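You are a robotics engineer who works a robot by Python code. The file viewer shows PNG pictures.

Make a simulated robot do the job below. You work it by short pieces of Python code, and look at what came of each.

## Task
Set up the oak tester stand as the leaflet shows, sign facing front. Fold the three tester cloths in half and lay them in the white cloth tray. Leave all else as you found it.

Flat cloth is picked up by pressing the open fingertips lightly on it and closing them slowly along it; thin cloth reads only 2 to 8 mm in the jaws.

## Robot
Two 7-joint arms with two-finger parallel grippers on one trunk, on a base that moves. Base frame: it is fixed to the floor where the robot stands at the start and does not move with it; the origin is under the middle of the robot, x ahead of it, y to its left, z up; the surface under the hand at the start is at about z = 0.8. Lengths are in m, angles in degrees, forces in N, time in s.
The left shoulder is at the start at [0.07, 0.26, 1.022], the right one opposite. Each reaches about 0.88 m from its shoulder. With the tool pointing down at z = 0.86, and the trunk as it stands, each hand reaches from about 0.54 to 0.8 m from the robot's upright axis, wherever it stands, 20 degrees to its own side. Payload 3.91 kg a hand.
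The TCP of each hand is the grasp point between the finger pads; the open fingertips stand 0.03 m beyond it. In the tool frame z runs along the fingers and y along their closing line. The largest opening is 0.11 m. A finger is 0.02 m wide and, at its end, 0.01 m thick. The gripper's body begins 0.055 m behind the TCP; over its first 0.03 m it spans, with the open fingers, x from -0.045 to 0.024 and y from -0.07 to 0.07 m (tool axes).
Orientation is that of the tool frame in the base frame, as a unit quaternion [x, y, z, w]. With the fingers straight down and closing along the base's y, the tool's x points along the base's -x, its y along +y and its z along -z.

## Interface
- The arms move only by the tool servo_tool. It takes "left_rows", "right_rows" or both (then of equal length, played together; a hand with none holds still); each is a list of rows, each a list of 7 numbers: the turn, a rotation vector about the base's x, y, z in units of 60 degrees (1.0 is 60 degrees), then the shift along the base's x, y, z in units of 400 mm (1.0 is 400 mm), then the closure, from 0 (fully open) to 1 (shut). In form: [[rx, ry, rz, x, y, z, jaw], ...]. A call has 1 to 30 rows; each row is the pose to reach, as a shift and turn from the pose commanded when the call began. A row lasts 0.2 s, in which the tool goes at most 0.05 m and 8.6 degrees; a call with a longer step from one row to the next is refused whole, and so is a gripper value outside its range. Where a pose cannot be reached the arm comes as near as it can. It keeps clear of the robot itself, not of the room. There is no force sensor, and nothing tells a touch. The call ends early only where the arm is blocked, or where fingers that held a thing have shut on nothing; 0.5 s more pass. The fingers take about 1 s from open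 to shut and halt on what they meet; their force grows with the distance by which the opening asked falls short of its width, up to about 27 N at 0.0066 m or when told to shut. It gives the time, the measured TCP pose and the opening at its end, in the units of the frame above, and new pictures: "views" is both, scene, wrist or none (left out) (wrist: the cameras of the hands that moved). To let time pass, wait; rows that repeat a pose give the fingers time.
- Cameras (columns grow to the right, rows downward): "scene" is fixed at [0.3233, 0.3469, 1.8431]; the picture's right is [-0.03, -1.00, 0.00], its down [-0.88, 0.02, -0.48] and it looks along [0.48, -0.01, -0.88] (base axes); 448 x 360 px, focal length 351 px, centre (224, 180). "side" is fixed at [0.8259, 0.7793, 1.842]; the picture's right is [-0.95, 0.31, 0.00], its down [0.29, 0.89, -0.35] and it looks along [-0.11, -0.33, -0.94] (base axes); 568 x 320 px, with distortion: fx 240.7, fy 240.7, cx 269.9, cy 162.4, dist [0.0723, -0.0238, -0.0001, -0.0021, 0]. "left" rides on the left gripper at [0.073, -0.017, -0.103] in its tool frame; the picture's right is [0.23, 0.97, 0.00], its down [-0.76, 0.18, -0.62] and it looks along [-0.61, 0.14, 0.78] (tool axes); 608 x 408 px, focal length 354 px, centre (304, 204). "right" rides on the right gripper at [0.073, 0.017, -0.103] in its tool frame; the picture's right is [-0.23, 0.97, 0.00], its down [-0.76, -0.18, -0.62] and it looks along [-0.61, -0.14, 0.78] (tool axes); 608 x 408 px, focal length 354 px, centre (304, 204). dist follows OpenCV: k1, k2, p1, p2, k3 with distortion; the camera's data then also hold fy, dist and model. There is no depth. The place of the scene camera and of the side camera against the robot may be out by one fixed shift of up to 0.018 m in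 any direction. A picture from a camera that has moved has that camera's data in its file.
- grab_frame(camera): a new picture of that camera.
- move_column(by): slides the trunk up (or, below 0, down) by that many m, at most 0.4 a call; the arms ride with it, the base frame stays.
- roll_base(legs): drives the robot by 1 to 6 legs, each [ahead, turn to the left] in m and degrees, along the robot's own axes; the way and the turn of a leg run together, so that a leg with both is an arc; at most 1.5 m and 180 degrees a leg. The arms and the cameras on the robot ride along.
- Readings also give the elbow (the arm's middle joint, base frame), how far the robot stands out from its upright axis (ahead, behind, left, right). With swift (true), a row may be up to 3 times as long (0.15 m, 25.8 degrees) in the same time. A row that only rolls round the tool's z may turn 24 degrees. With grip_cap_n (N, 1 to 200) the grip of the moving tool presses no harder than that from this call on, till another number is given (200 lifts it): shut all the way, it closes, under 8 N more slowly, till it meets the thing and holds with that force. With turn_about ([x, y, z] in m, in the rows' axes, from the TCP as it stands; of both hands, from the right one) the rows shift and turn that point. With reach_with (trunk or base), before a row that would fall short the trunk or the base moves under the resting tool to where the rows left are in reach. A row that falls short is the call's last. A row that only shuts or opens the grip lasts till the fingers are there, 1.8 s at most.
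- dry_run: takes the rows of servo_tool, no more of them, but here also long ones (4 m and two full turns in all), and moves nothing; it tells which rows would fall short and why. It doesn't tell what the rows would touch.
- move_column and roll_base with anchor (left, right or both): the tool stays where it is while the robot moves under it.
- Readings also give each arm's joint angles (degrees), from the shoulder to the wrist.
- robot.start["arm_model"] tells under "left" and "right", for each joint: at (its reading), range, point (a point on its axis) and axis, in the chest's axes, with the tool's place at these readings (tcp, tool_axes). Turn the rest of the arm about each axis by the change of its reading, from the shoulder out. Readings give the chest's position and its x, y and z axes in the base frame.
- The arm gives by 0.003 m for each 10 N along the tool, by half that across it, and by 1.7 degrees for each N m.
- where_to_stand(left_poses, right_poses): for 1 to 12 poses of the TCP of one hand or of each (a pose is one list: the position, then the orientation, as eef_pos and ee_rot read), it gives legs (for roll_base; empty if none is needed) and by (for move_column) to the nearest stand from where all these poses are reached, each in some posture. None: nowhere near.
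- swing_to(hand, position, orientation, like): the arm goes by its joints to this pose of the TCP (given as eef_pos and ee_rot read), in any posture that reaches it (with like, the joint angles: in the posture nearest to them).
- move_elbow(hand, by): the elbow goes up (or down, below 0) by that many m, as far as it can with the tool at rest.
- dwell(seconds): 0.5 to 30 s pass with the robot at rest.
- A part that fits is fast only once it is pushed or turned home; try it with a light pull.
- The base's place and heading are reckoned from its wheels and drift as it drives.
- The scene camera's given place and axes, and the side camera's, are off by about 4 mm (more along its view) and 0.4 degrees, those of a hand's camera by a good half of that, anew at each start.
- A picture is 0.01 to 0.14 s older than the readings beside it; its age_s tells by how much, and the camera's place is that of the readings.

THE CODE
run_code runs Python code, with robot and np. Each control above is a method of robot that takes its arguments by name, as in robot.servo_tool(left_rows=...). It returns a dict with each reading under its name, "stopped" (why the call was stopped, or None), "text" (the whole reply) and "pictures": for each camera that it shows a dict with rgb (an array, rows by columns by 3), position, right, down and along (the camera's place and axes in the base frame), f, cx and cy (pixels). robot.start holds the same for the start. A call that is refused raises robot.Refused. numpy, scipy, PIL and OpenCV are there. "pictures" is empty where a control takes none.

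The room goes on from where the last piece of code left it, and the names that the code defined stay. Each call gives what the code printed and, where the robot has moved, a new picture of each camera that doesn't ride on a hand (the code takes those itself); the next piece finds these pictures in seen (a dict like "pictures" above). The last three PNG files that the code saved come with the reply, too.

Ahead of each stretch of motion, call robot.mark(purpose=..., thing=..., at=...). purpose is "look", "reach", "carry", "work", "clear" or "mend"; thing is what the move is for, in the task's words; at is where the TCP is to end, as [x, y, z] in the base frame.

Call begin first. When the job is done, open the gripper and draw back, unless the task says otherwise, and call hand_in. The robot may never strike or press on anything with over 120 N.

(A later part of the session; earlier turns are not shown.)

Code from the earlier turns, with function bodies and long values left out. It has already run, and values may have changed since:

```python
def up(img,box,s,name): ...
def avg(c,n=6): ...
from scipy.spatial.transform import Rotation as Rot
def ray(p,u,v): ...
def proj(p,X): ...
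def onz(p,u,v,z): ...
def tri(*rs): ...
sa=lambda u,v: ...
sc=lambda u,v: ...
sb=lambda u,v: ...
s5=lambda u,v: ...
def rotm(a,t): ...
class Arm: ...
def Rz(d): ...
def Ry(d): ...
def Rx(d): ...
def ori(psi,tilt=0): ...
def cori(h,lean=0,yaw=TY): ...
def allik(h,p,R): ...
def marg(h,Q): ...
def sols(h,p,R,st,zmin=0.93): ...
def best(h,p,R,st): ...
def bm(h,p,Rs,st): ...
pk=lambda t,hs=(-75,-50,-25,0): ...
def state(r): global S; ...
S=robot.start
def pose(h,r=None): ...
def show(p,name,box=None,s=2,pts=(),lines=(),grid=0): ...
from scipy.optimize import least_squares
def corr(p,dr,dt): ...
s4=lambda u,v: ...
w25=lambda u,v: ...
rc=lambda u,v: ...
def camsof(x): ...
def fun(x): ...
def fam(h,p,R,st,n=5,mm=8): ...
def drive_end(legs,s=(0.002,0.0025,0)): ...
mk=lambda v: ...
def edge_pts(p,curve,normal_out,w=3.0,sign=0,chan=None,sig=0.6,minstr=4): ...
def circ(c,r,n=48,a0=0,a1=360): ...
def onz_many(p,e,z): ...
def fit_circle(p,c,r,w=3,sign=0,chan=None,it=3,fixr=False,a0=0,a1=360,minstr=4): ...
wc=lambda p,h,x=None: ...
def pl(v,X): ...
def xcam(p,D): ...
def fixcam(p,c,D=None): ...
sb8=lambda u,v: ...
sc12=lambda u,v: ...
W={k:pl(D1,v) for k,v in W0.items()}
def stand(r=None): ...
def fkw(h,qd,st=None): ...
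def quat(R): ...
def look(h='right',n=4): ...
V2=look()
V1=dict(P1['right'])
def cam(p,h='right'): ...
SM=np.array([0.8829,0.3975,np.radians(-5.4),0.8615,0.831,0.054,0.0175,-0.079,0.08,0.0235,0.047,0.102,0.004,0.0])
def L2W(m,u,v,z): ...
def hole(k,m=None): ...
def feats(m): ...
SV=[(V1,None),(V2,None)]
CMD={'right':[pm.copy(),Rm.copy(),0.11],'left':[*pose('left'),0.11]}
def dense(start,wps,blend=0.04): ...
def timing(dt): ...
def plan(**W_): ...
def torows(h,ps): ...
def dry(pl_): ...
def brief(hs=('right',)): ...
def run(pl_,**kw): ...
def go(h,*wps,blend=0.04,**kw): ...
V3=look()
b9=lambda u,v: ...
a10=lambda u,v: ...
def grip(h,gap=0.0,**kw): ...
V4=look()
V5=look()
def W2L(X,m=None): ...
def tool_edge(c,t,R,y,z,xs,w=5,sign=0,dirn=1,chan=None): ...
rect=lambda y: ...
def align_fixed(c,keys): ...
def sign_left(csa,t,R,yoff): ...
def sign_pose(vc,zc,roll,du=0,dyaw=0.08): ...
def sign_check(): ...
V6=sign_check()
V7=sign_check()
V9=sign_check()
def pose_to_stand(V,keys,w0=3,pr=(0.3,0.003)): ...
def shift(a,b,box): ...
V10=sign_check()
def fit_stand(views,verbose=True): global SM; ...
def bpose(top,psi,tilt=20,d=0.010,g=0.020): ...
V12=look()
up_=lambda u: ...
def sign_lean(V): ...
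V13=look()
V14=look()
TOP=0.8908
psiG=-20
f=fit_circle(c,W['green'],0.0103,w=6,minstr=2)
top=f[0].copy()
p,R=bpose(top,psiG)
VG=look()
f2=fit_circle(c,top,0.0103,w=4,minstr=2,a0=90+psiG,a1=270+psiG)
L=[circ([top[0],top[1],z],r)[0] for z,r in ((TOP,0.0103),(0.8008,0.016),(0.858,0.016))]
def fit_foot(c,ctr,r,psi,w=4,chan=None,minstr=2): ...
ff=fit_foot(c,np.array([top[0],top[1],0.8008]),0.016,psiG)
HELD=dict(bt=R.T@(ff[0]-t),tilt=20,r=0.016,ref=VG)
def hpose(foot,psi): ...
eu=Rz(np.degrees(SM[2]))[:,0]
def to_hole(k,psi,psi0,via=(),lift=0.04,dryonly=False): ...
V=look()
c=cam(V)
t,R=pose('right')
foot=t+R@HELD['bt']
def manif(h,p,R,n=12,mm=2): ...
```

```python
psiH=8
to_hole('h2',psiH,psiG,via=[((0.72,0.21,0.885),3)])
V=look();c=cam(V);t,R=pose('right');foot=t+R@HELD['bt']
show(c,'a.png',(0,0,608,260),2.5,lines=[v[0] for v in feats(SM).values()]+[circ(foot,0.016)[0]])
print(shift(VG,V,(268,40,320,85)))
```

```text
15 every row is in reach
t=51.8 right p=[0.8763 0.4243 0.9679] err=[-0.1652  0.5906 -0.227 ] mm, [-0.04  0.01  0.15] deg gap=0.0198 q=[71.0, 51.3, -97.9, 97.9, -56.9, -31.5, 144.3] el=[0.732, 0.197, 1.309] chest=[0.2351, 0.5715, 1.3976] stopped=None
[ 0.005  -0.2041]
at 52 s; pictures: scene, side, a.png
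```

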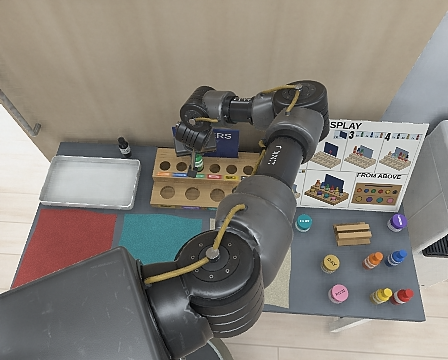

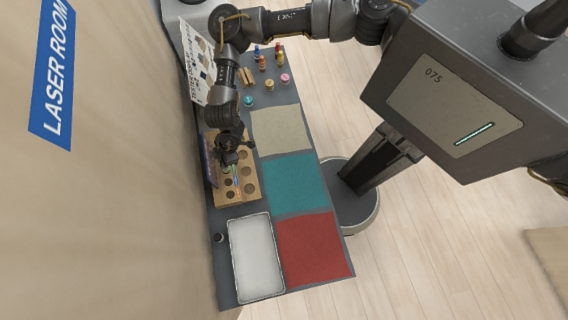

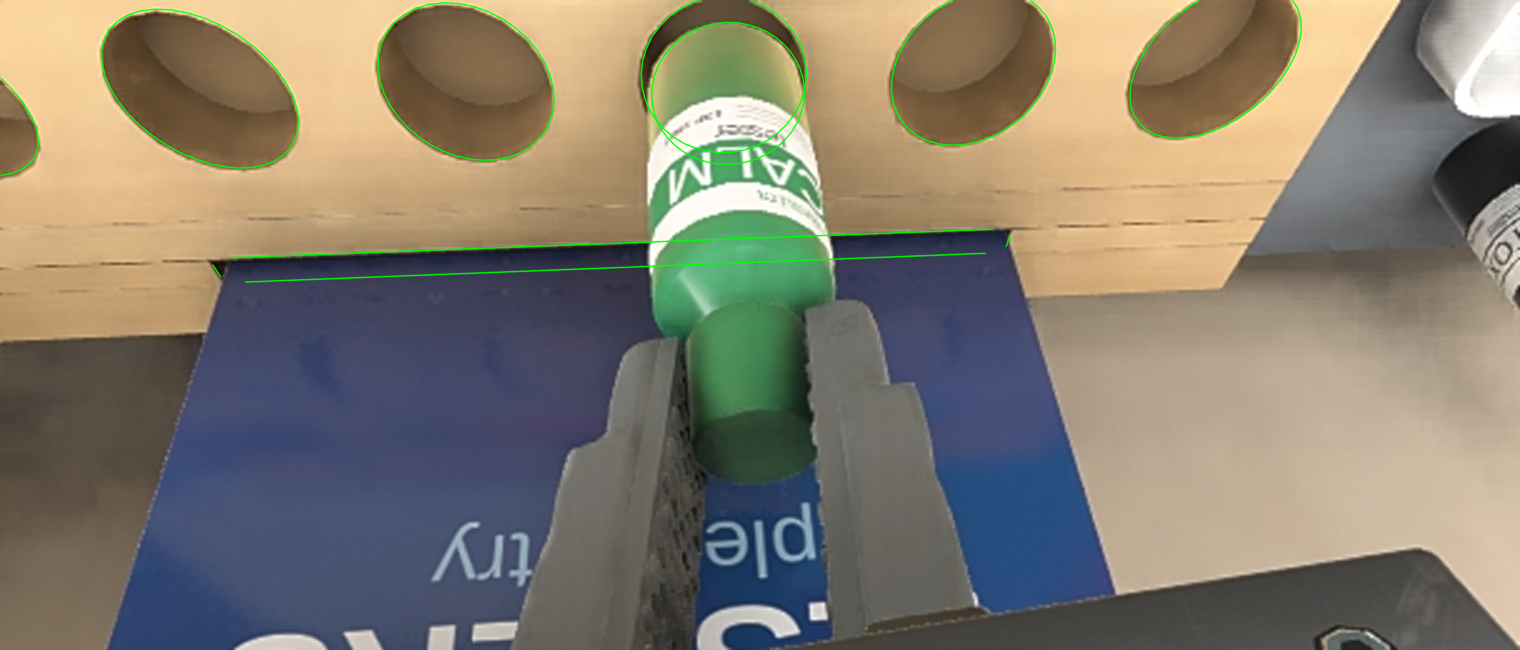

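```python
def Mc(c): return np.stack([c['right'],c['down'],c['along']],1)
def foot_error(V,k,keys,chan=None):
    c=cam(V);t,R=pose('right',V['S']);foot=t+R@HELD['bt']
    cc,x=pose_to_stand(V,keys,pr=(0.15,0.002))
    foot2=cc['position']+Mc(cc)@(Mc(c).T@(foot-c['position']))
    ff=fit_foot(cc,foot2,HELD['r'],0,w=3,chan=chan)
    H=hole(k);print('foot-hole mm: by grip',(foot2-H)*1000,' by arc',None if ff is None else ((ff[0]-H)*1000,ff[2:]),'cam corr',(cc['position']-c['position'])*1000)
    return foot2-H,cc
def insert(k,e,floor,press=0.0015):
    pc,Rc,g=CMD['right'];H=hole(k)
    a=pc-[e[0],e[1],0]; zend=pc[2]-e[2]-(H[2]-floor)-press
    go('right',(a-[0,0,0.002],Rc,g,0.005),(np.r_[a[:2],pc[2]-e[2]-0.004],Rc,g,0.006),blend=0.002)
    dz=pose('right')[0][2]-CMD['right'][0][2]
    assert dz<0.0017,'caught on the rim'
    go('right',(np.r_[a[:2],zend],Rc,g,0.008))
e,cc=foot_error(V,'h2',['h0','h1','h3','h4'])
SV.append((V,['h0','h1','h3','h4']))
assert np.abs(e[:2]).max()<0.003
insert('h2',e,0.8395)
V=look();print(shift(VG,V,(268,55,320,85)));show(cam(V),'a.png',(150,0,450,260),3)
```

```text
foot-hole mm: by grip [-0.6017  1.0269  6.9828]  by arc (array([-0.6383,  0.3299,  6.9828]), (60, 0.08023404808254857)) cam corr [0.6447 0.3368 0.8974]
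t=52.8 right p=[0.8773 0.4224 0.9566] err=[ 0.2331 -0.2825 -0.5443] mm, [-0.04  0.01  0.15] deg gap=0.0198 q=[69.7, 51.0, -98.1, 96.5, -55.0, -31.7, 142.7] el=[0.73, 0.197, 1.303] chest=[0.2355, 0.5714, 1.3976] stopped=None
t=53.9 right p=[0.8769 0.4226 0.9401] err=[-0.1669 -0.0825  2.6672] mm, [ 0.01 -0.43  0.03] deg gap=0.0198 q=[68.7, 50.2, -100.0, 94.4, -51.3, -31.9, 141.1] el=[0.73, 0.202, 1.296] chest=[0.234, 0.5714, 1.3976] stopped=None
[ 0.0041 -0.2348]
at 54 s; pictures: scene, side, a.png
```

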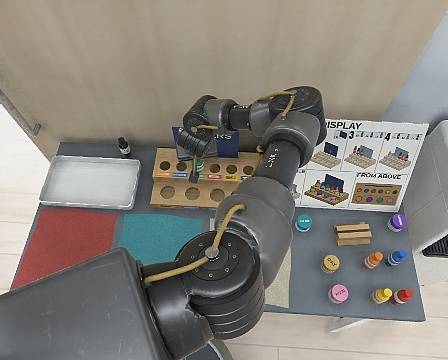

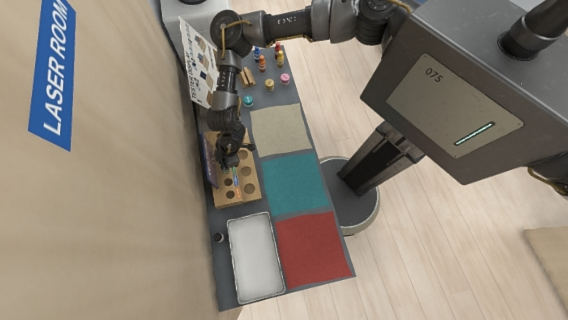

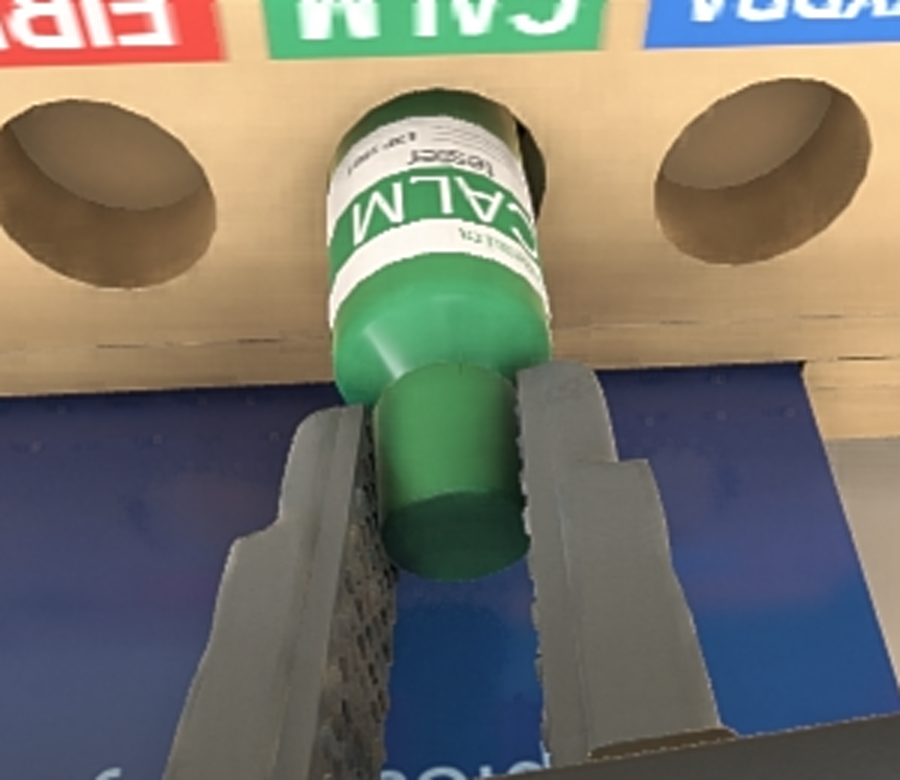

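```python
def leave_to(name,top,psi,tilt=20,open_=0.04,gap=0.045,via=((0.72,0.20,0.97),),d=0.010,g=0.020,above=0.04,dryonly=False):
    pc,Rc,_=CMD['right'];p,R=bpose(top,psi,tilt,d,g)
    w=[(pc+[0,0,0.032]-0.012*eu,Rc,open_,0.025),(pc+[0,0,0.04]-0.06*eu,Rc,open_)]
    ps0=np.degrees(np.arctan2(-Rc[1,0],-Rc[0,0]))
    for v in via: w.append((v[:3],ori(v[3] if len(v)>3 else ps0,tilt),gap))
    w.append((p+[0,0,above],R,gap))
    sv=CMD['right'][2];CMD['right'][2]=open_
    p_=plan(right=w,blend=0.05);CMD['right'][2]=sv
    dd=dry(p_)['text'];print(len(p_['right']),dd)
    if dryonly or 'every row' not in dd: return False
    robot.mark(purpose='clear',thing=HELD['name'],at=w[0][0].tolist())
    run({'right':[(pc+[0,0,0.001],Rc,open_)]})
    robot.mark(purpose='reach',thing=name,at=p.tolist())
    run(p_);return True
def pick(name,top,psi,tilt=20,rc_=0.0101,r=0.016,d=0.010,g=0.020,pre=0.036,chan=None,w=7):
    V=look();c=cam(V)
    f=fit_circle(c,top,rc_,w=w,minstr=2);print('top',f,(f[0]-top)*1000)
    show(c,'a.png',(150,0,450,260),2.5,lines=[circ(f[0],f[1])[0]])
    assert abs(f[1]-rc_)<0.001 and f[3]<0.4 and np.linalg.norm(f[0]-top)<0.006
    return grab(name,f[0],psi,tilt,r,d,g,pre,chan)
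def grab(name,top,psi,tilt=20,r=0.016,d=0.010,g=0.020,pre=0.036,chan=None,cap=None):
    p,R=bpose(top,psi,tilt,d,g)
    go('right',(p,R,pre,0.02));grip('right',0.0)
    V=look();c=cam(V)
    ff=fit_foot(c,np.array([top[0],top[1],0.8008]),r,psi,chan=chan);print('foot',ff,(ff[0]-top)[:2]*1000)
    foot=ff[0] if np.linalg.norm((ff[0]-top)[:2])<0.0025 else np.array([top[0],top[1],0.8008])
    fc=Mc(c).T@(foot-c['position'])
    HELD.update(name=name,fc=fc,bt=CT[0]+CT[1]@fc,tilt=tilt,r=r,ref=V,psi=psi);print('bt',HELD['bt'])
    show(c,'b.png',(200,0,420,260),3,lines=[circ(foot,r)[0]])
# camera in the tool frame, averaged over the views so far
tt=[];MM=[]
for V_ in (V1,V2,V3,V4,V5,V6,V7,V9,V10,V12,V13,V14,VG,V):
    t_,R_=pose('right',V_['S']);c_=cam(V_);tt.append(R_.T@(c_['position']-t_));MM.append(R_.T@Mc(c_))
CT=(np.mean(tt,0),Rot.from_matrix(np.array(MM)).mean().as_matrix());print(CT[0],np.std(tt,0))
def foot_error(V,k,keys,chan=None):
    c=cam(V);cc,x=pose_to_stand(V,keys,pr=(0.15,0.002))
    foot2=cc['position']+Mc(cc)@HELD['fc']
    ff=fit_foot(cc,foot2,HELD['r'],0,w=3,chan=chan)
    H=hole(k);print('foot-hole mm: by grip',(foot2-H)*1000,' by arc',None if ff is None else ((ff[0]-H)*1000,ff[2:]),'cam corr',(cc['position']-c['position'])*1000)
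    show(cc,'c.png',(0,0,608,260),2,lines=[feats(SM)[q][0] for q in keys+[k]]+[circ(foot2,HELD['r'])[0]])
    e=foot2-H
    if ff is not None and np.linalg.norm(ff[0]-foot2)<0.0012: e=(e+ff[0]-H)/2
    return e,cc
HELD['name']='green bottle'
W['orange']=np.array([0.569,-0.0745,TOP]);W['yellow']=np.array([0.472,-0.074,TOP]);W['red']=np.array([0.468,-0.129,TOP])
if leave_to('blue bottle',W['blue'],-25):
    pick('blue bottle',W['blue'],-25)
```

```text
[ 0.0735  0.0178 -0.1032] [0.0006 0.0003 0.0001]
19 every row is in reach
t=54.7 right p=[0.8773 0.4228 0.9381] err=[ 0.2331  0.1175 -0.3328] mm, [-0.05  0.15  0.14] deg gap=0.0399 q=[68.6, 50.0, -100.0, 94.0, -51.5, -31.4, 141.0] el=[0.73, 0.203, 1.295] chest=[0.235, 0.5714, 1.3974] stopped=None
t=58.9 right p=[ 0.5683 -0.1401  0.9392] err=[ 0.073   0.0694 -0.3939] mm, [-0.04  0.06 -0.01] deg gap=0.046 q=[25.7, 95.0, -133.7, 81.0, 31.4, -2.1, 139.4] el=[0.522, -0.001, 1.399] chest=[0.235, 0.5714, 1.3984] stopped=None
top (array([ 0.5779, -0.1445,  0.8908]), np.float64(0.01032412165256223), 58, 0.12288746787335586) [ 3.4249 -1.4774  0.    ]
t=60.5 right p=[ 0.5717 -0.1417  0.899 ] err=[ 0.0481 -0.0532 -0.5939] mm, [0.08 0.06 0.04] deg gap=0.035 q=[11.0, 87.0, -124.7, 73.0, 35.7, -3.8, 145.9] el=[0.536, 0.007, 1.352] chest=[0.2355, 0.5712, 1.399] stopped=None
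t=61.1 right p=[ 0.5713 -0.1413  0.9007] err=[-0.3519  0.3468  1.1061] mm, [0.08 0.06 0.04] deg gap=0.0198 q=[11.1, 87.3, -124.7, 73.2, 35.5, -3.7, 145.8] el=[0.535, 0.006, 1.353] chest=[0.235, 0.5717, 1.399] stopped=None
foot (array([ 0.5784, -0.1441,  0.8008]), 0.016, 59, 0.07406848822964426) [0.5092 0.4622]
bt [ 0.028  -0.0006  0.0962]
at 61 s; pictures: scene, side, a.png, b.png
```

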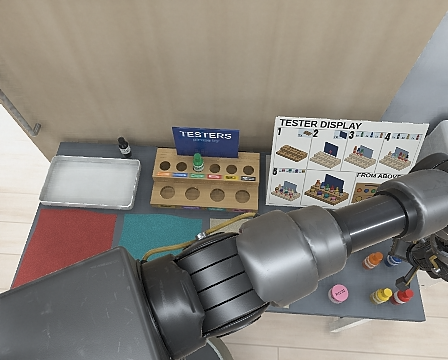

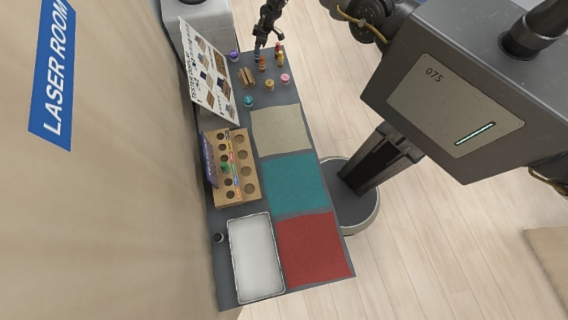

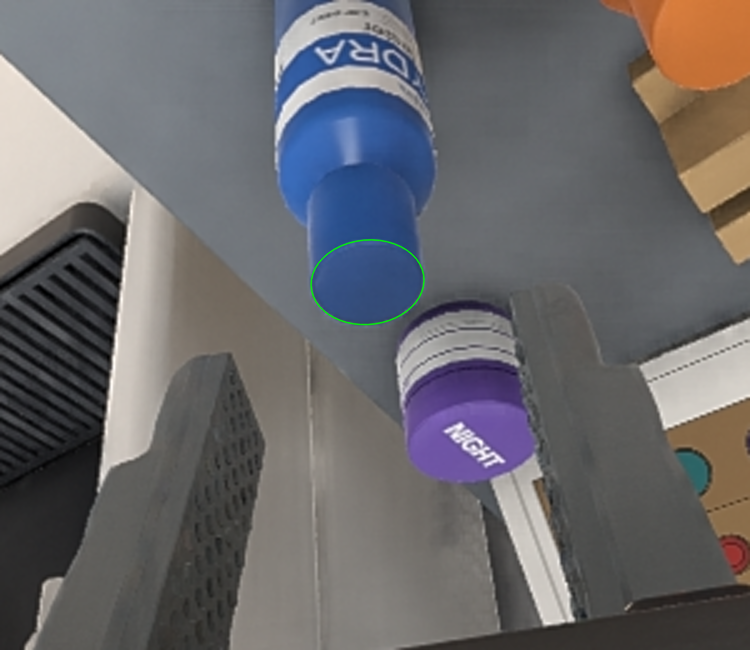

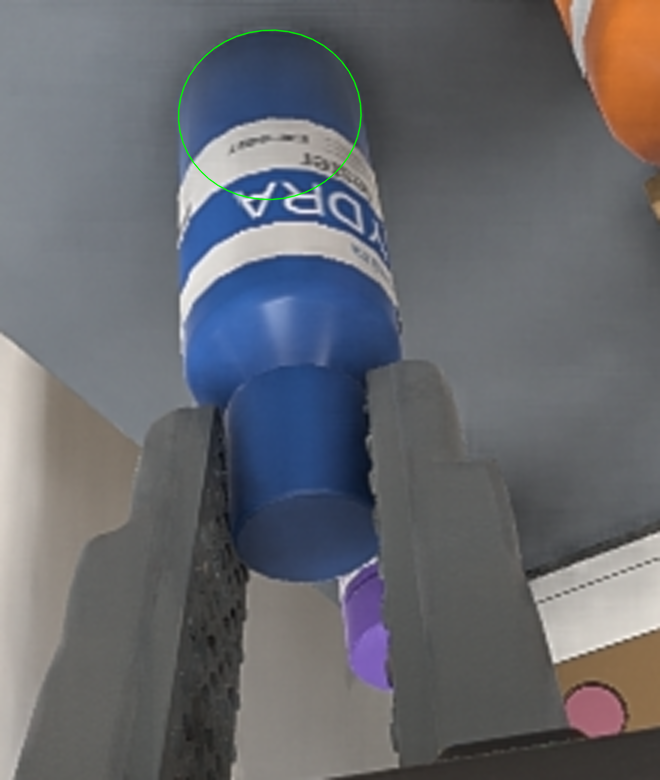

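```python
def carry(k,psi,via,keys,lift=0.06,floor=0.8403,chan=None):
    robot.mark(purpose='carry',thing=HELD['name'],at=hpose(np.r_[hole(k)[:2],floor],psi)[0].tolist())
    t0=S['time'];to_hole(k,psi,HELD['psi'],via=via,lift=lift)
    if S['time']==t0: return None
    V=look();print('slip px',shift(HELD['ref'],V,(268,40,320,85)))
    e,cc=foot_error(V,k,keys,chan)
    return e,V
r_=carry('h1',8,[((0.66,-0.05,0.90),-12),((0.73,0.21,0.89),3)],['h0','h3'])
```

```text
23 every row is in reach
t=66.0 right p=[0.8819 0.4793 0.9691] err=[0.2251 0.6354 0.4497] mm, [ 0.12  0.16 -0.18] deg gap=0.0194 q=[63.5, 43.7, -82.4, 92.5, -67.3, -36.1, 144.7] el=[0.736, 0.239, 1.27] chest=[0.2352, 0.5718, 1.3977] stopped=None
slip px [ 0.1086 -0.311 ]
foot-hole mm: by grip [0.7142 1.0716 7.3034]  by arc (array([0.5106, 1.1347, 7.3034]), (60, 0.07408602843399052)) cam corr [-0.0687 -0.303   0.1303]
at 66 s; pictures: scene, side, c.png
```

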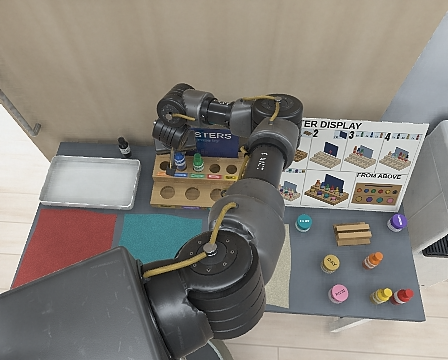

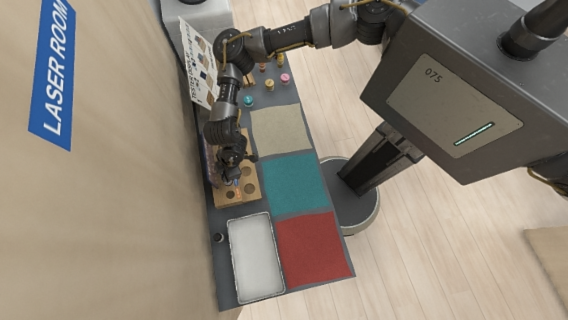

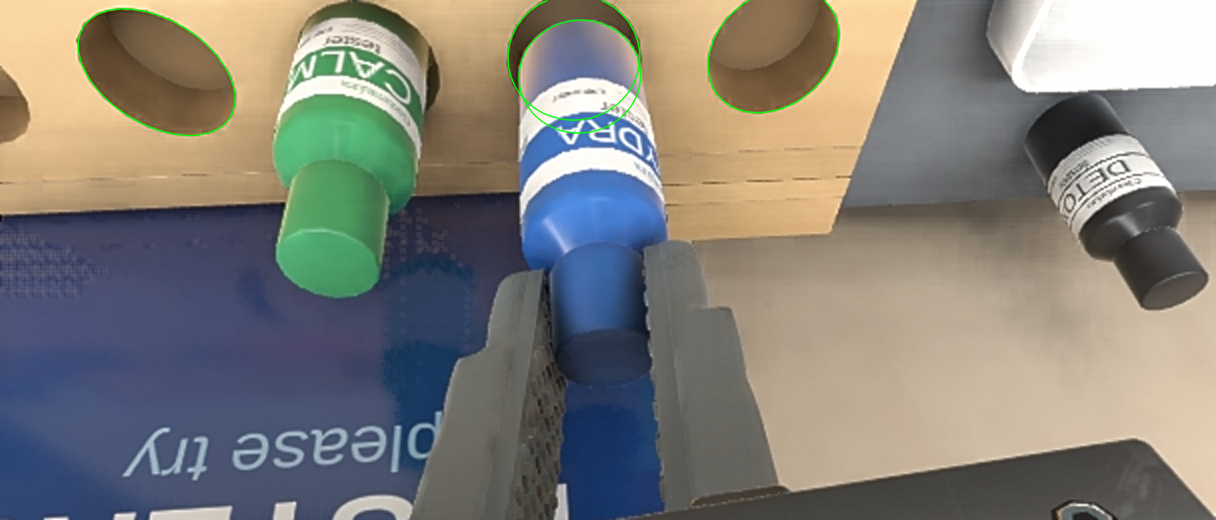

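```python
def insert(k,e,floor,press=0.001):
    pc,Rc,g=CMD['right'];H=hole(k)
    assert np.abs(e[:2]).max()<0.004
    a=pc-[e[0],e[1],0]; zend=pc[2]-e[2]-(H[2]-floor)-press
    go('right',(a-[0,0,0.002],Rc,g,0.004),(np.r_[a[:2],pc[2]-e[2]-0.003],Rc,g,0.005),(np.r_[a[:2],zend],Rc,g,0.008),blend=0.002)
    dz=pose('right')[0][2]-CMD['right'][0][2]
    assert dz<0.004,'did not go in'
e,Vh=r_
c=cam(Vh);fb=fit_circle(c,onz(c,1175/2,289/2,TOP),0.0102,w=4,minstr=2);print('black',fb)
insert('h1',e,0.8403)
if leave_to('orange bottle',W['orange'],-15,open_=0.034):
    pick('orange bottle',W['orange'],-15)
```

```text
black (array([0.9817, 0.6784, 0.8908]), np.float64(0.010411206842377016), 57, 0.19239660675767456)
t=67.8 right p=[0.881  0.4781 0.9405] err=[-0.0625  0.5386  1.5646] mm, [ 0.15 -0.2  -0.17] deg gap=0.0194 q=[60.5, 42.9, -83.1, 89.4, -61.8, -37.3, 140.4] el=[0.731, 0.241, 1.254] chest=[0.2344, 0.5715, 1.3978] stopped=None
19 every row is in reach
t=68.5 right p=[0.8809 0.4776 0.9397] err=[-0.1625  0.0386 -0.2354] mm, [ 0.15 -0.2  -0.17] deg gap=0.0346 q=[60.4, 43.0, -83.1, 89.5, -61.8, -37.4, 140.4] el=[0.73, 0.24, 1.254] chest=[0.2353, 0.5714, 1.3977] stopped=None
t=72.8 right p=[ 0.5623 -0.0725  0.9395] err=[-0.0927  0.2296 -0.0939] mm, [ 0.02  0.26 -0.17] deg gap=0.0445 q=[21.1, 97.8, -125.9, 94.8, 31.0, -8.3, 122.8] el=[0.52, -0.002, 1.416] chest=[0.2352, 0.5715, 1.3975] stopped=None
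top (array([ 0.5726, -0.0759,  0.8908]), np.float64(0.010367751117258578), 54, 0.14159988997916248) [ 3.5573 -1.4331  0.    ]
t=74.0 right p=[ 0.5663 -0.0743  0.8997] err=[ 0.35   -0.1373  0.1061] mm, [-0.1   0.14 -0.2 ] deg gap=0.0372 q=[19.8, 90.6, -128.1, 87.9, 33.9, -9.7, 127.1] el=[0.534, 0.004, 1.372] chest=[0.2352, 0.5713, 1.3975] stopped=None
t=74.8 right p=[ 0.5657 -0.0741  0.9005] err=[-0.25    0.0627  0.9061] mm, [-0.1   0.14 -0.2 ] deg gap=0.0201 q=[19.8, 90.7, -128.0, 88.0, 33.9, -9.7, 127.1] el=[0.534, 0.004, 1.372] chest=[0.2349, 0.5717, 1.3975] stopped=None
foot (array([ 0.5726, -0.0757,  0.8008]), 0.016, 60, 0.06906383800904005) [0.0313 0.2167]
bt [ 0.0285 -0.0004  0.0958]
at 75 s; pictures: scene, side, a.png, b.png
```

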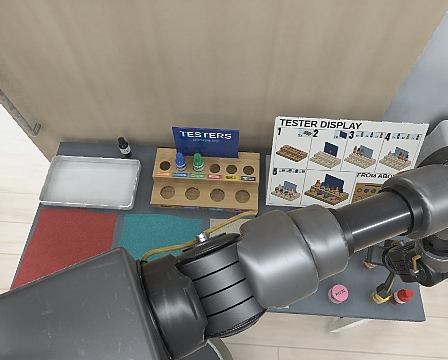

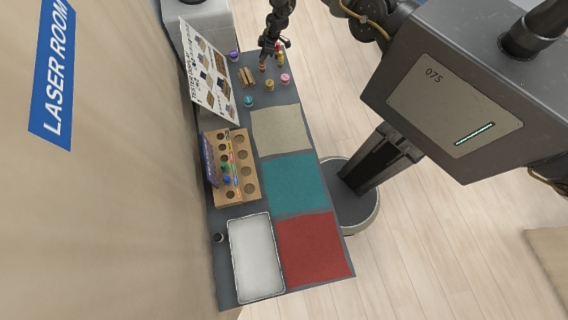

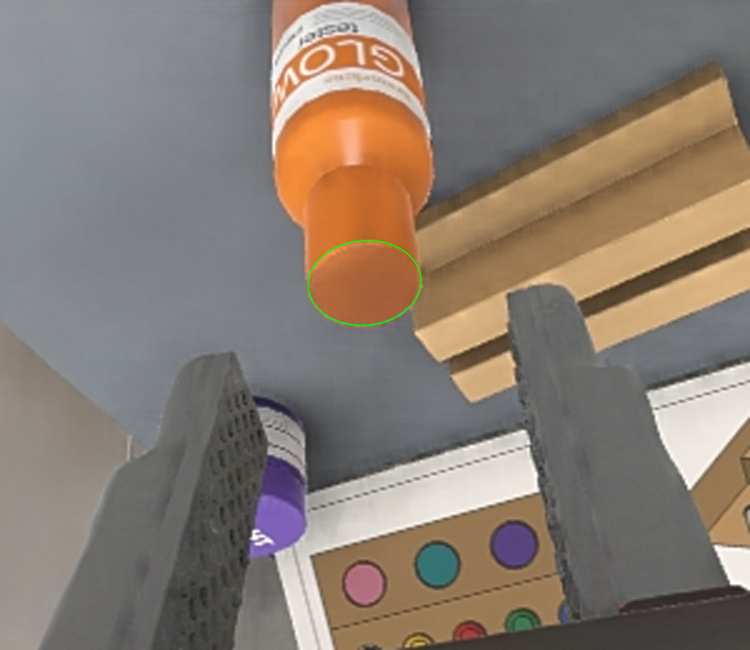

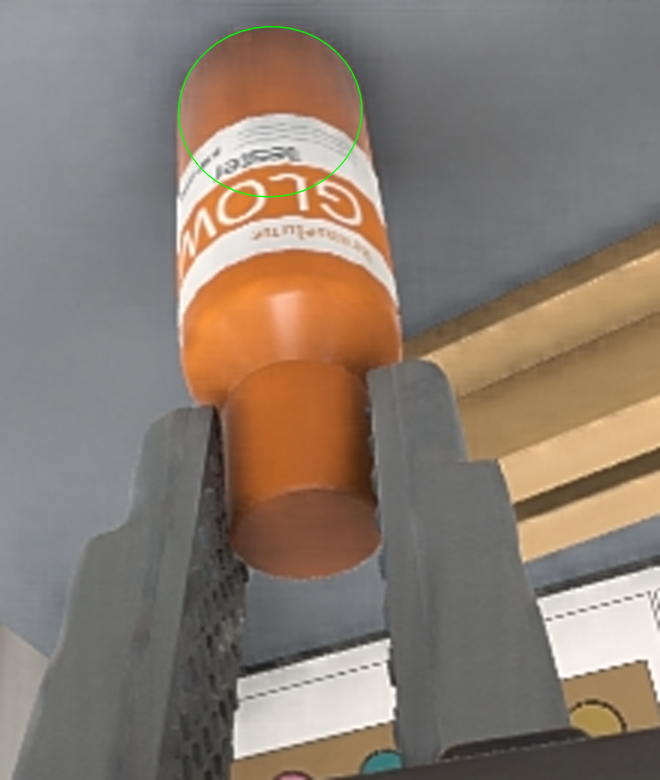

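```python
_feats=feats
def feats(m):
    F=_feats(m)
    for i in range(6): F['h%da'%i]=circ(hole('h%d'%i,m),m[6],40,95,275)
    for i in range(4): F['j%da'%i]=circ(hole('j%d'%i,m),m[9],40,100,270)
    return F
r_=carry('h0',12,[((0.73,0.21,0.89),5)],['h0a','h3'],lift=0.07)
```

```text
22 every row is in reach
t=79.8 right p=[0.8878 0.5326 0.9686] err=[0.5717 0.7376 0.0729] mm, [ 0.1  -0.03  0.03] deg gap=0.0198 q=[67.2, 36.7, -86.9, 87.3, -65.6, -34.2, 143.2] el=[0.751, 0.286, 1.275] chest=[0.2353, 0.5717, 1.3979] stopped=None
slip px [ 0.0656 -0.3423]
foot-hole mm: by grip [2.6572 1.8815 4.6556]  by arc (array([2.3796, 1.8368, 4.6556]), (60, 0.07455863563273456)) cam corr [ 1.2788  0.3556 -2.5462]
at 80 s; pictures: scene, side, c.png
```

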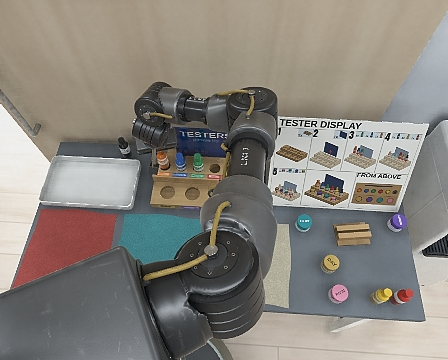

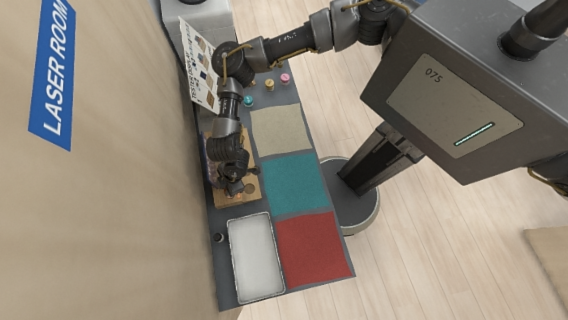

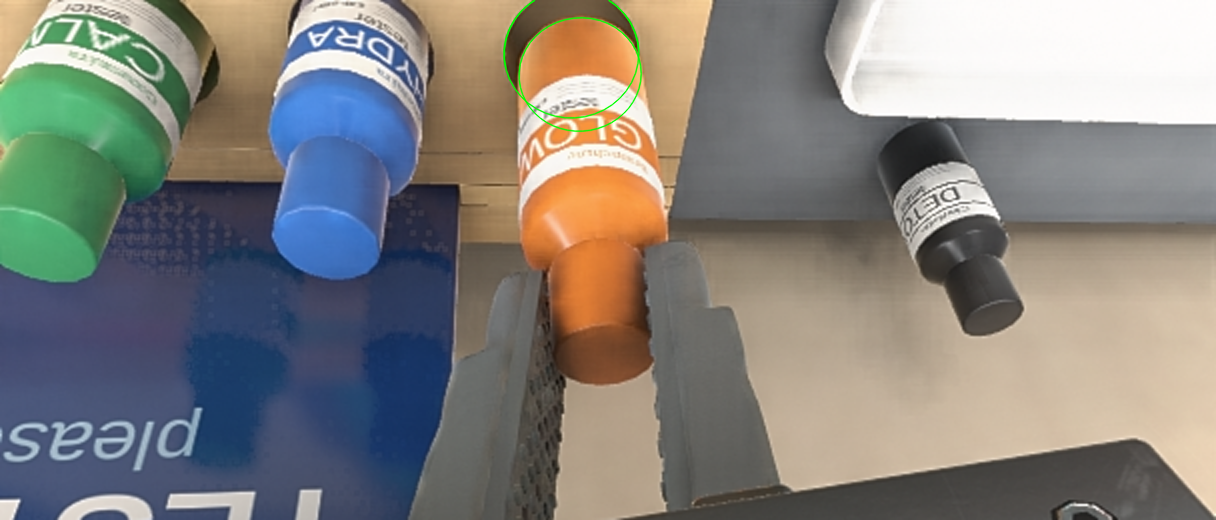

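```python
def pose_to_stand(V,keys,w0=3,pr=(0.08,0.0015),pz=0.0002):
    c=cam(V);x=np.zeros(6);F=feats(SM);M=Mc(c)
    for w in (w0,2):
        cc=corr(c,x[:3],M.T@x[3:]);ob=[(k,*edge_pts(cc,*F[k],w,1)) for k in keys]
        f=lambda x:np.r_[np.concatenate([(((proj(corr(c,x[:3],M.T@x[3:]),F[k][0])-e)*nn).sum(1))[ok]/0.4 for k,e,ok,nn in ob]),x[:3]/np.radians(0.08),x[3:5]/0.0015,x[5]/pz]
        g=lambda x:(lambda r:np.r_[np.sign(r[:-6])*np.sqrt(np.log1p(r[:-6]**2)),r[-6:]])(f(x))
        x=least_squares(g,x,x_scale=0.001).x
    return corr(c,x[:3],M.T@x[3:]),x
e,cc=foot_error(r_[1],'h0',['h0a'])
show(cc,'a.png',(235,0,345,80),10,lines=[feats(SM)['h0a'][0]])
c=cam(r_[1]);fb2=fit_circle(c,onz(c,990/2,315/2,TOP),0.0102,w=4,minstr=2);print('black',fb2)
```

```text
foot-hole mm: by grip [1.5617 1.8271 7.1194]  by arc (array([1.2846, 1.7834, 7.1194]), (60, 0.07807771669566393)) cam corr [ 0.2068  0.3134 -0.0668]
black (array([0.9809, 0.677 , 0.8908]), np.float64(0.010332838887049535), 58, 0.1577308016023314)
at 80 s; pictures: c.png, a.png
```

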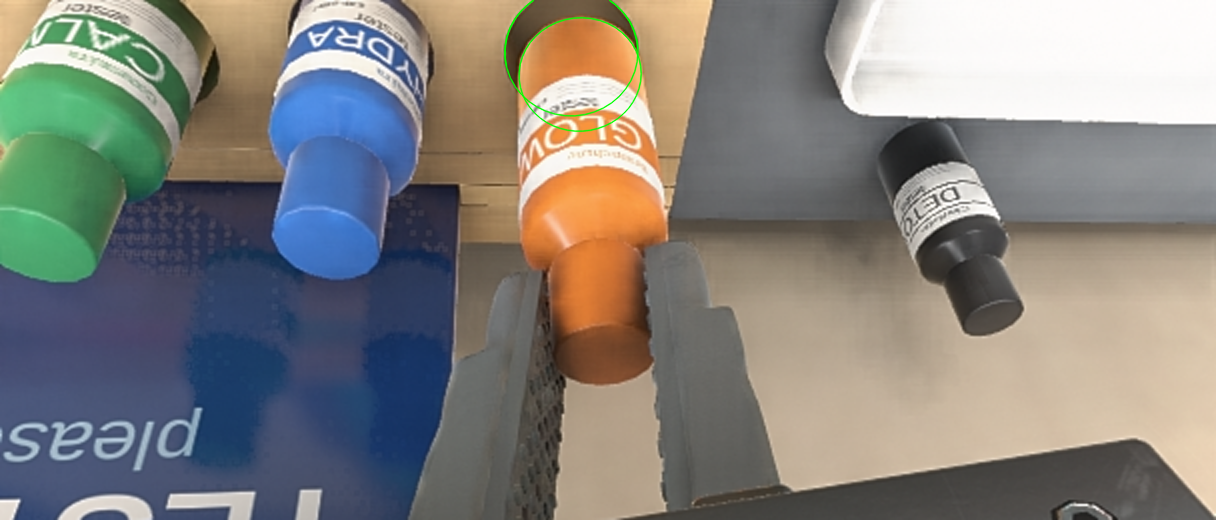

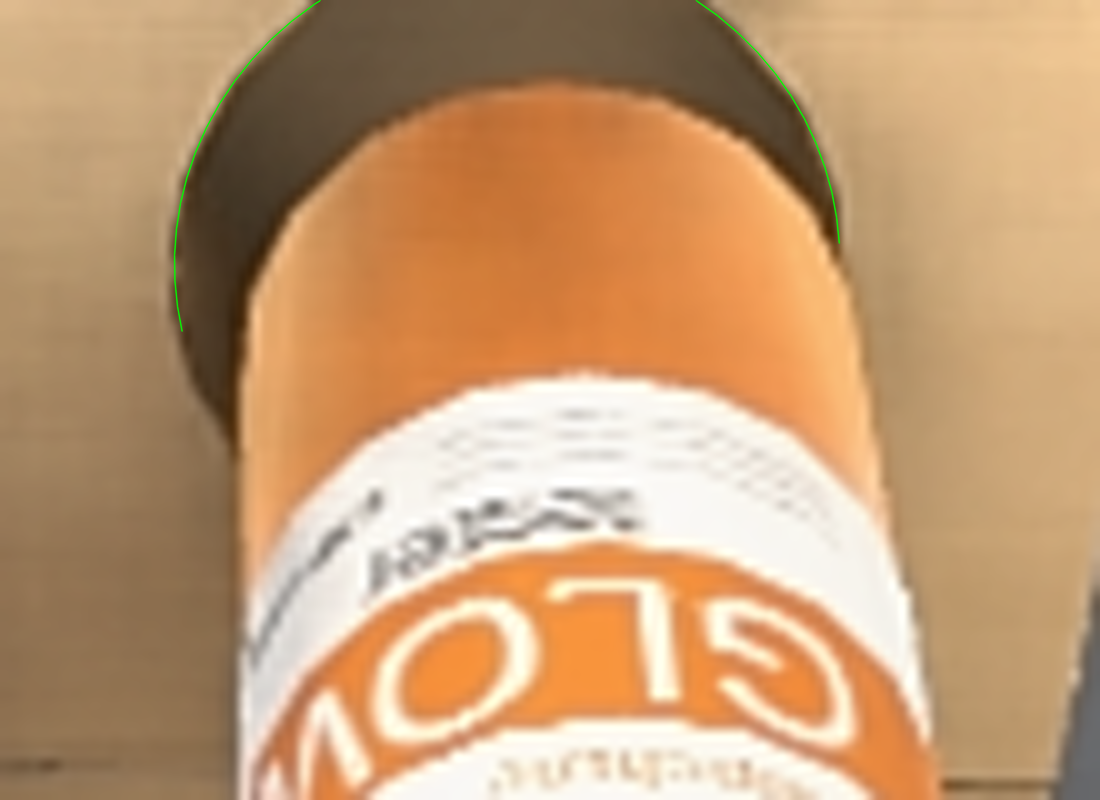

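```python
e[:2]=[0.001,0.0017]
insert('h0',e,0.8403)
W['black']=np.array([0.981,0.677,TOP])
for psi in (5,10,15): leave_to('black bottle',W['black'],psi,25,open_=0.034,via=((0.88,0.62,0.97),),dryonly=True)
p,R=bpose(W['black'],10,25);manif('right',p,R,8)
```

```text
t=81.6 right p=[0.8859 0.5298 0.9404] err=[-0.3283 -0.3624  1.4038] mm, [-0.   -0.16  0.01] deg gap=0.0198 q=[64.2, 36.3, -87.6, 84.5, -60.7, -35.2, 139.4] el=[0.745, 0.286, 1.258] chest=[0.2345, 0.5715, 1.398] stopped=None
9 every row is in reach
9 every row is in reach
9 every row is in reach
     [  75.  -18.  143.   39.   15.   14. -129.] 4 [0.68 0.58 1.28]
     [ 66. -20.  97.  30.  38.   2. -90.] 3 [0.67 0.58 1.25]
     [ 56. -19.  44.  25.  43. -26. -48.] 4 [0.65 0.57 1.21]
     [ 44. -11.  -1.  36.  27. -54.  -6.] 12 [0.63 0.53 1.15]
     [ 44.  -1. -23.  40.  -4. -60.  36.] 22 [0.65 0.48 1.14]
     [ 53.   5. -48.  33. -32. -49.  78.] 28 [0.69 0.47 1.19]
     [ 66.   2. -95.  24. -44. -18. 120.] 22 [0.71 0.51 1.24]
     [  74.   -3. -144.   33.  -33.    6.  162.] 3 [0.71 0.53 1.27]
at 82 s; pictures: scene, side
```

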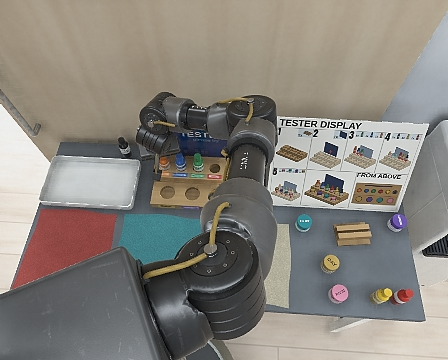

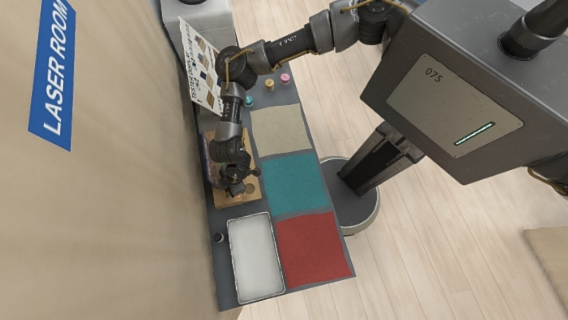

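```python
def leave_to(name,top,psi,tilt=20,open_=0.034,gap=0.045,via=((0.72,0.20,0.97),),d=0.010,g=0.020,above=0.04,dryonly=False,back=0.06,rise=0.032):
    pc,Rc,_=CMD['right'];p,R=bpose(top,psi,tilt,d,g)
    w=[(pc+[0,0,rise]-0.012*eu,Rc,open_,0.025)]
    if back: w.append((pc+[0,0,rise+0.008]-back*eu,Rc,open_))
    ps0=np.degrees(np.arctan2(-Rc[1,0],-Rc[0,0]))
    for v in via: w.append((v[:3],ori(v[3] if len(v)>3 else ps0,tilt),gap))
    w.append((p+[0,0,above],R,gap))
    sv=CMD['right'][2];CMD['right'][2]=open_
    p_=plan(right=w,blend=0.05);CMD['right'][2]=sv
    dd=dry(p_)['text'];print(len(p_['right']),dd)
    if dryonly or 'every row' not in dd: return False
    robot.mark(purpose='clear',thing=HELD['name'],at=w[0][0].tolist())
    run({'right':[(pc+[0,0,0.001],Rc,open_)]})
    robot.mark(purpose='reach',thing=name,at=p.tolist())
    run(p_);return True
if leave_to('black bottle',W['black'],5,25,via=((0.90,0.60,0.975,8),),back=0,rise=0.04):
    V=look();c=cam(V);f=fit_circle(c,W['black'],0.0102,w=6,minstr=2);print(f)
    show(c,'a.png',(100,0,500,300),3,lines=[circ(f[0],f[1])[0]])
```

```text
8 every row is in reach
t=82.4 right p=[0.8861 0.5299 0.9399] err=[-0.1283 -0.2624 -0.0962] mm, [-0.   -0.16  0.01] deg gap=0.0338 q=[64.2, 36.2, -87.6, 84.6, -60.8, -35.2, 139.4] el=[0.745, 0.286, 1.258] chest=[0.2354, 0.5715, 1.3979] stopped=None
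t=84.5 right p=[0.9724 0.6756 0.9393] err=[-0.1798 -0.6633  0.3738] mm, [ 0.19  0.03 -0.02] deg gap=0.0441 q=[68.1, 6.8, -86.8, 35.7, -51.8, -29.1, 126.4] el=[0.73, 0.48, 1.258] chest=[0.235, 0.5709, 1.3979] stopped=None
(array([0.9813, 0.6762, 0.8908]), np.float64(0.010286360040486752), 54, 0.08340184141717497)
at 85 s; pictures: scene, side, a.png
```

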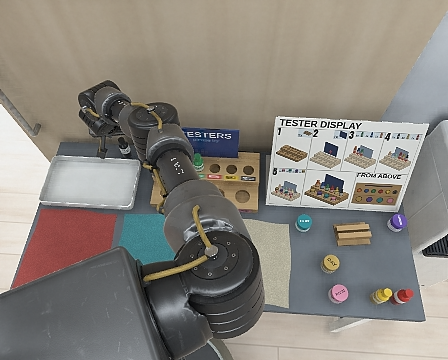

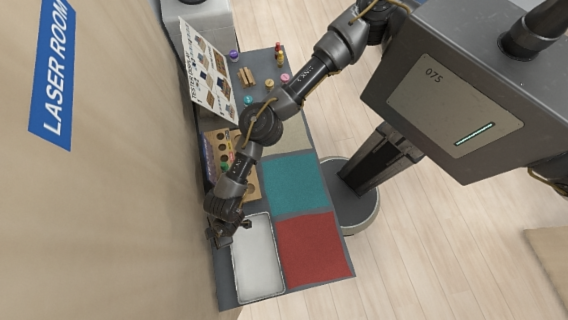

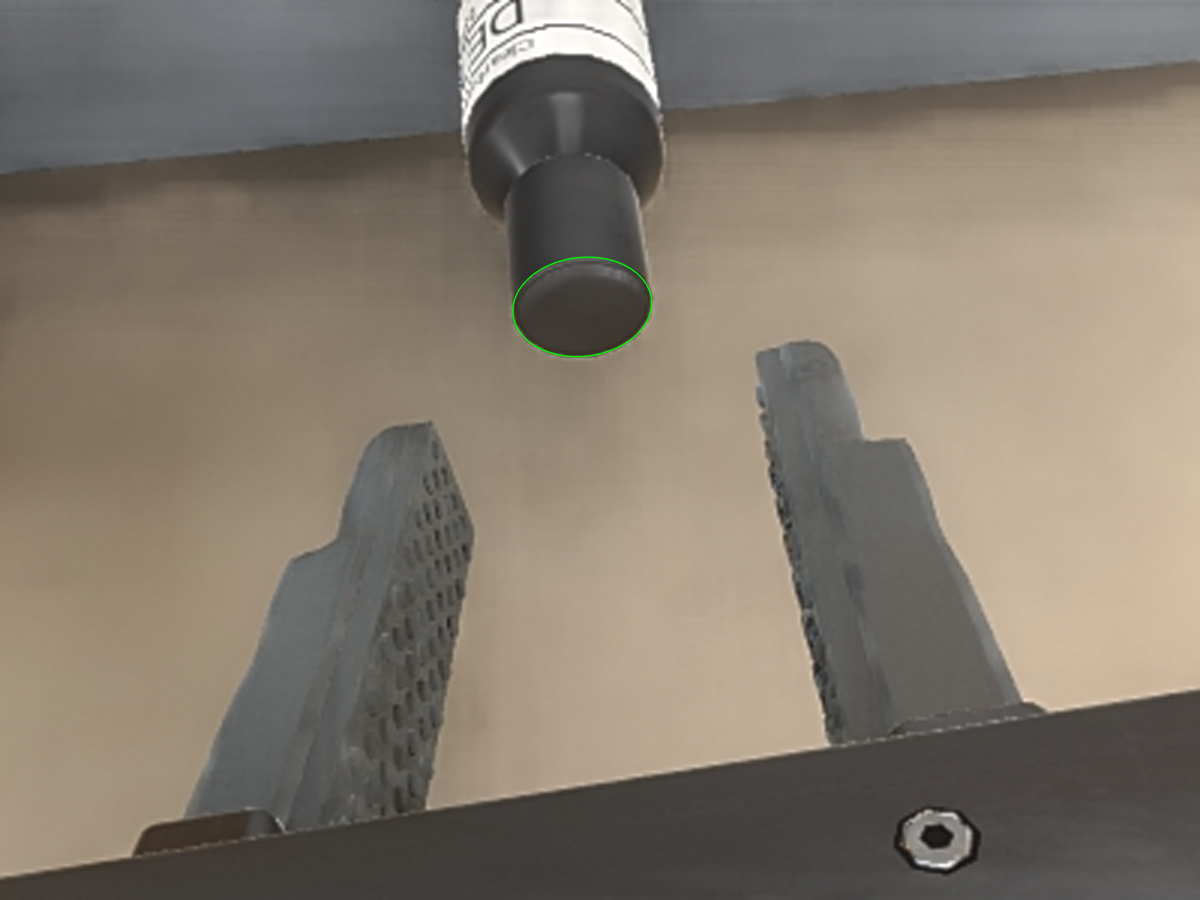

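```python
grab('black bottle',f[0],5,25)
for psi,via in ((-12,[((0.86,0.625,0.885),8),((0.81,0.45,0.885),8)]),(-8,[((0.86,0.625,0.885),8),((0.81,0.45,0.885),8)])):
    to_hole('h5',psi,5,via=via,lift=0.06,dryonly=True)
```

```text
t=85.9 right p=[0.9732 0.6748 0.899 ] err=[ 0.3008 -0.6513  0.0738] mm, [ 0.19  0.03 -0.02] deg gap=0.0357 q=[64.7, 1.2, -87.3, 21.5, -44.6, -24.0, 118.3] el=[0.707, 0.511, 1.237] chest=[0.2353, 0.5712, 1.3979] stopped=None
t=86.7 right p=[0.9728 0.6759 0.9005] err=[-0.0992  0.4487  1.5738] mm, [ 0.08 -0.09 -0.05] deg gap=0.0201 q=[64.8, 0.9, -87.3, 21.2, -44.6, -24.0, 118.2] el=[0.707, 0.512, 1.238] chest=[0.2343, 0.5715, 1.398] stopped=None
foot (array([0.9811, 0.6768, 0.8008]), 0.016, 34, 0.060128679675537644) [-0.1929  0.6516]
bt [ 0.0358 -0.0005  0.0936]
18 every row is in reach
18 every row is in reach
at 87 s; pictures: scene, side, b.png
```

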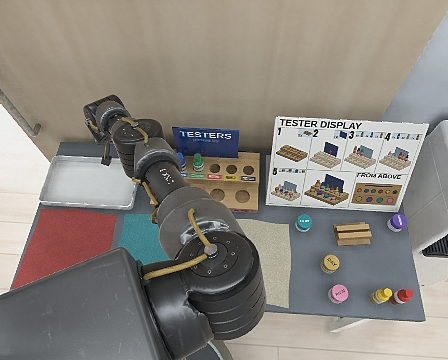

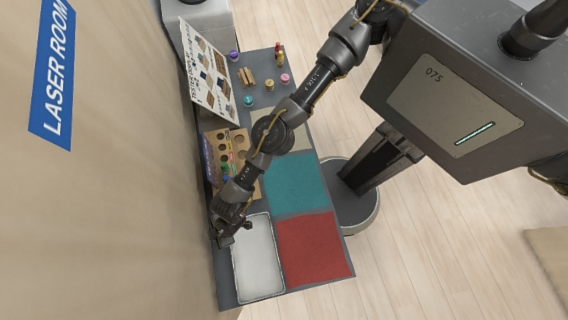

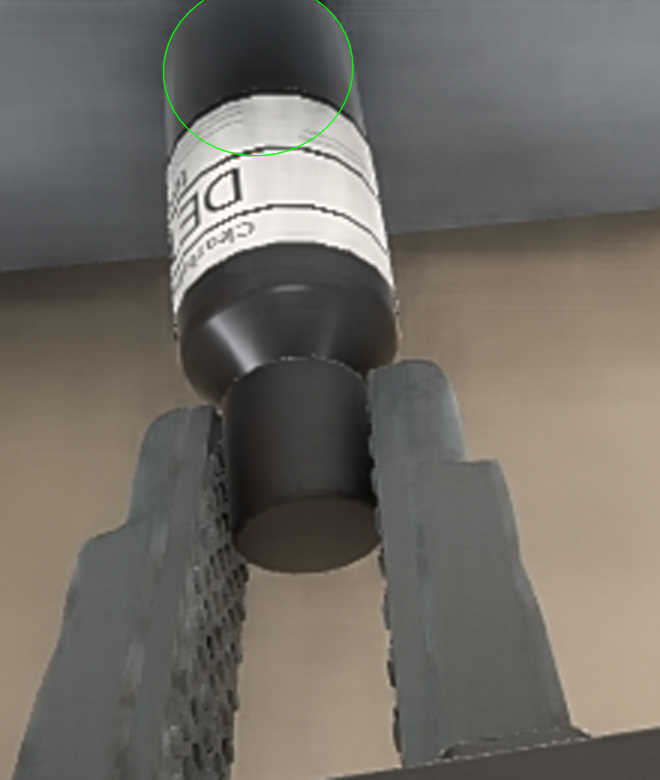

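```python
r_=carry('h5',-12,[((0.86,0.625,0.885),8),((0.81,0.45,0.885),8)],['h5a','h4','h3'])
```

```text
18 every row is in reach
t=90.8 right p=[0.862  0.2655 0.9685] err=[-0.0193 -0.4068 -0.181 ] mm, [ 0.11  0.13 -0.09] deg gap=0.0198 q=[55.4, 70.0, -83.8, 103.0, -52.1, -38.4, 146.6] el=[0.654, 0.09, 1.312] chest=[0.2351, 0.5712, 1.3985] stopped=None
slip px [-0.0682 -0.3654]
foot-hole mm: by grip [0.5167 0.7629 7.089 ]  by arc (array([0.2932, 0.7235, 7.089 ]), (33, 0.07157668613852128)) cam corr [-0.784   0.4047  0.012 ]
at 91 s; pictures: scene, side, c.png
```

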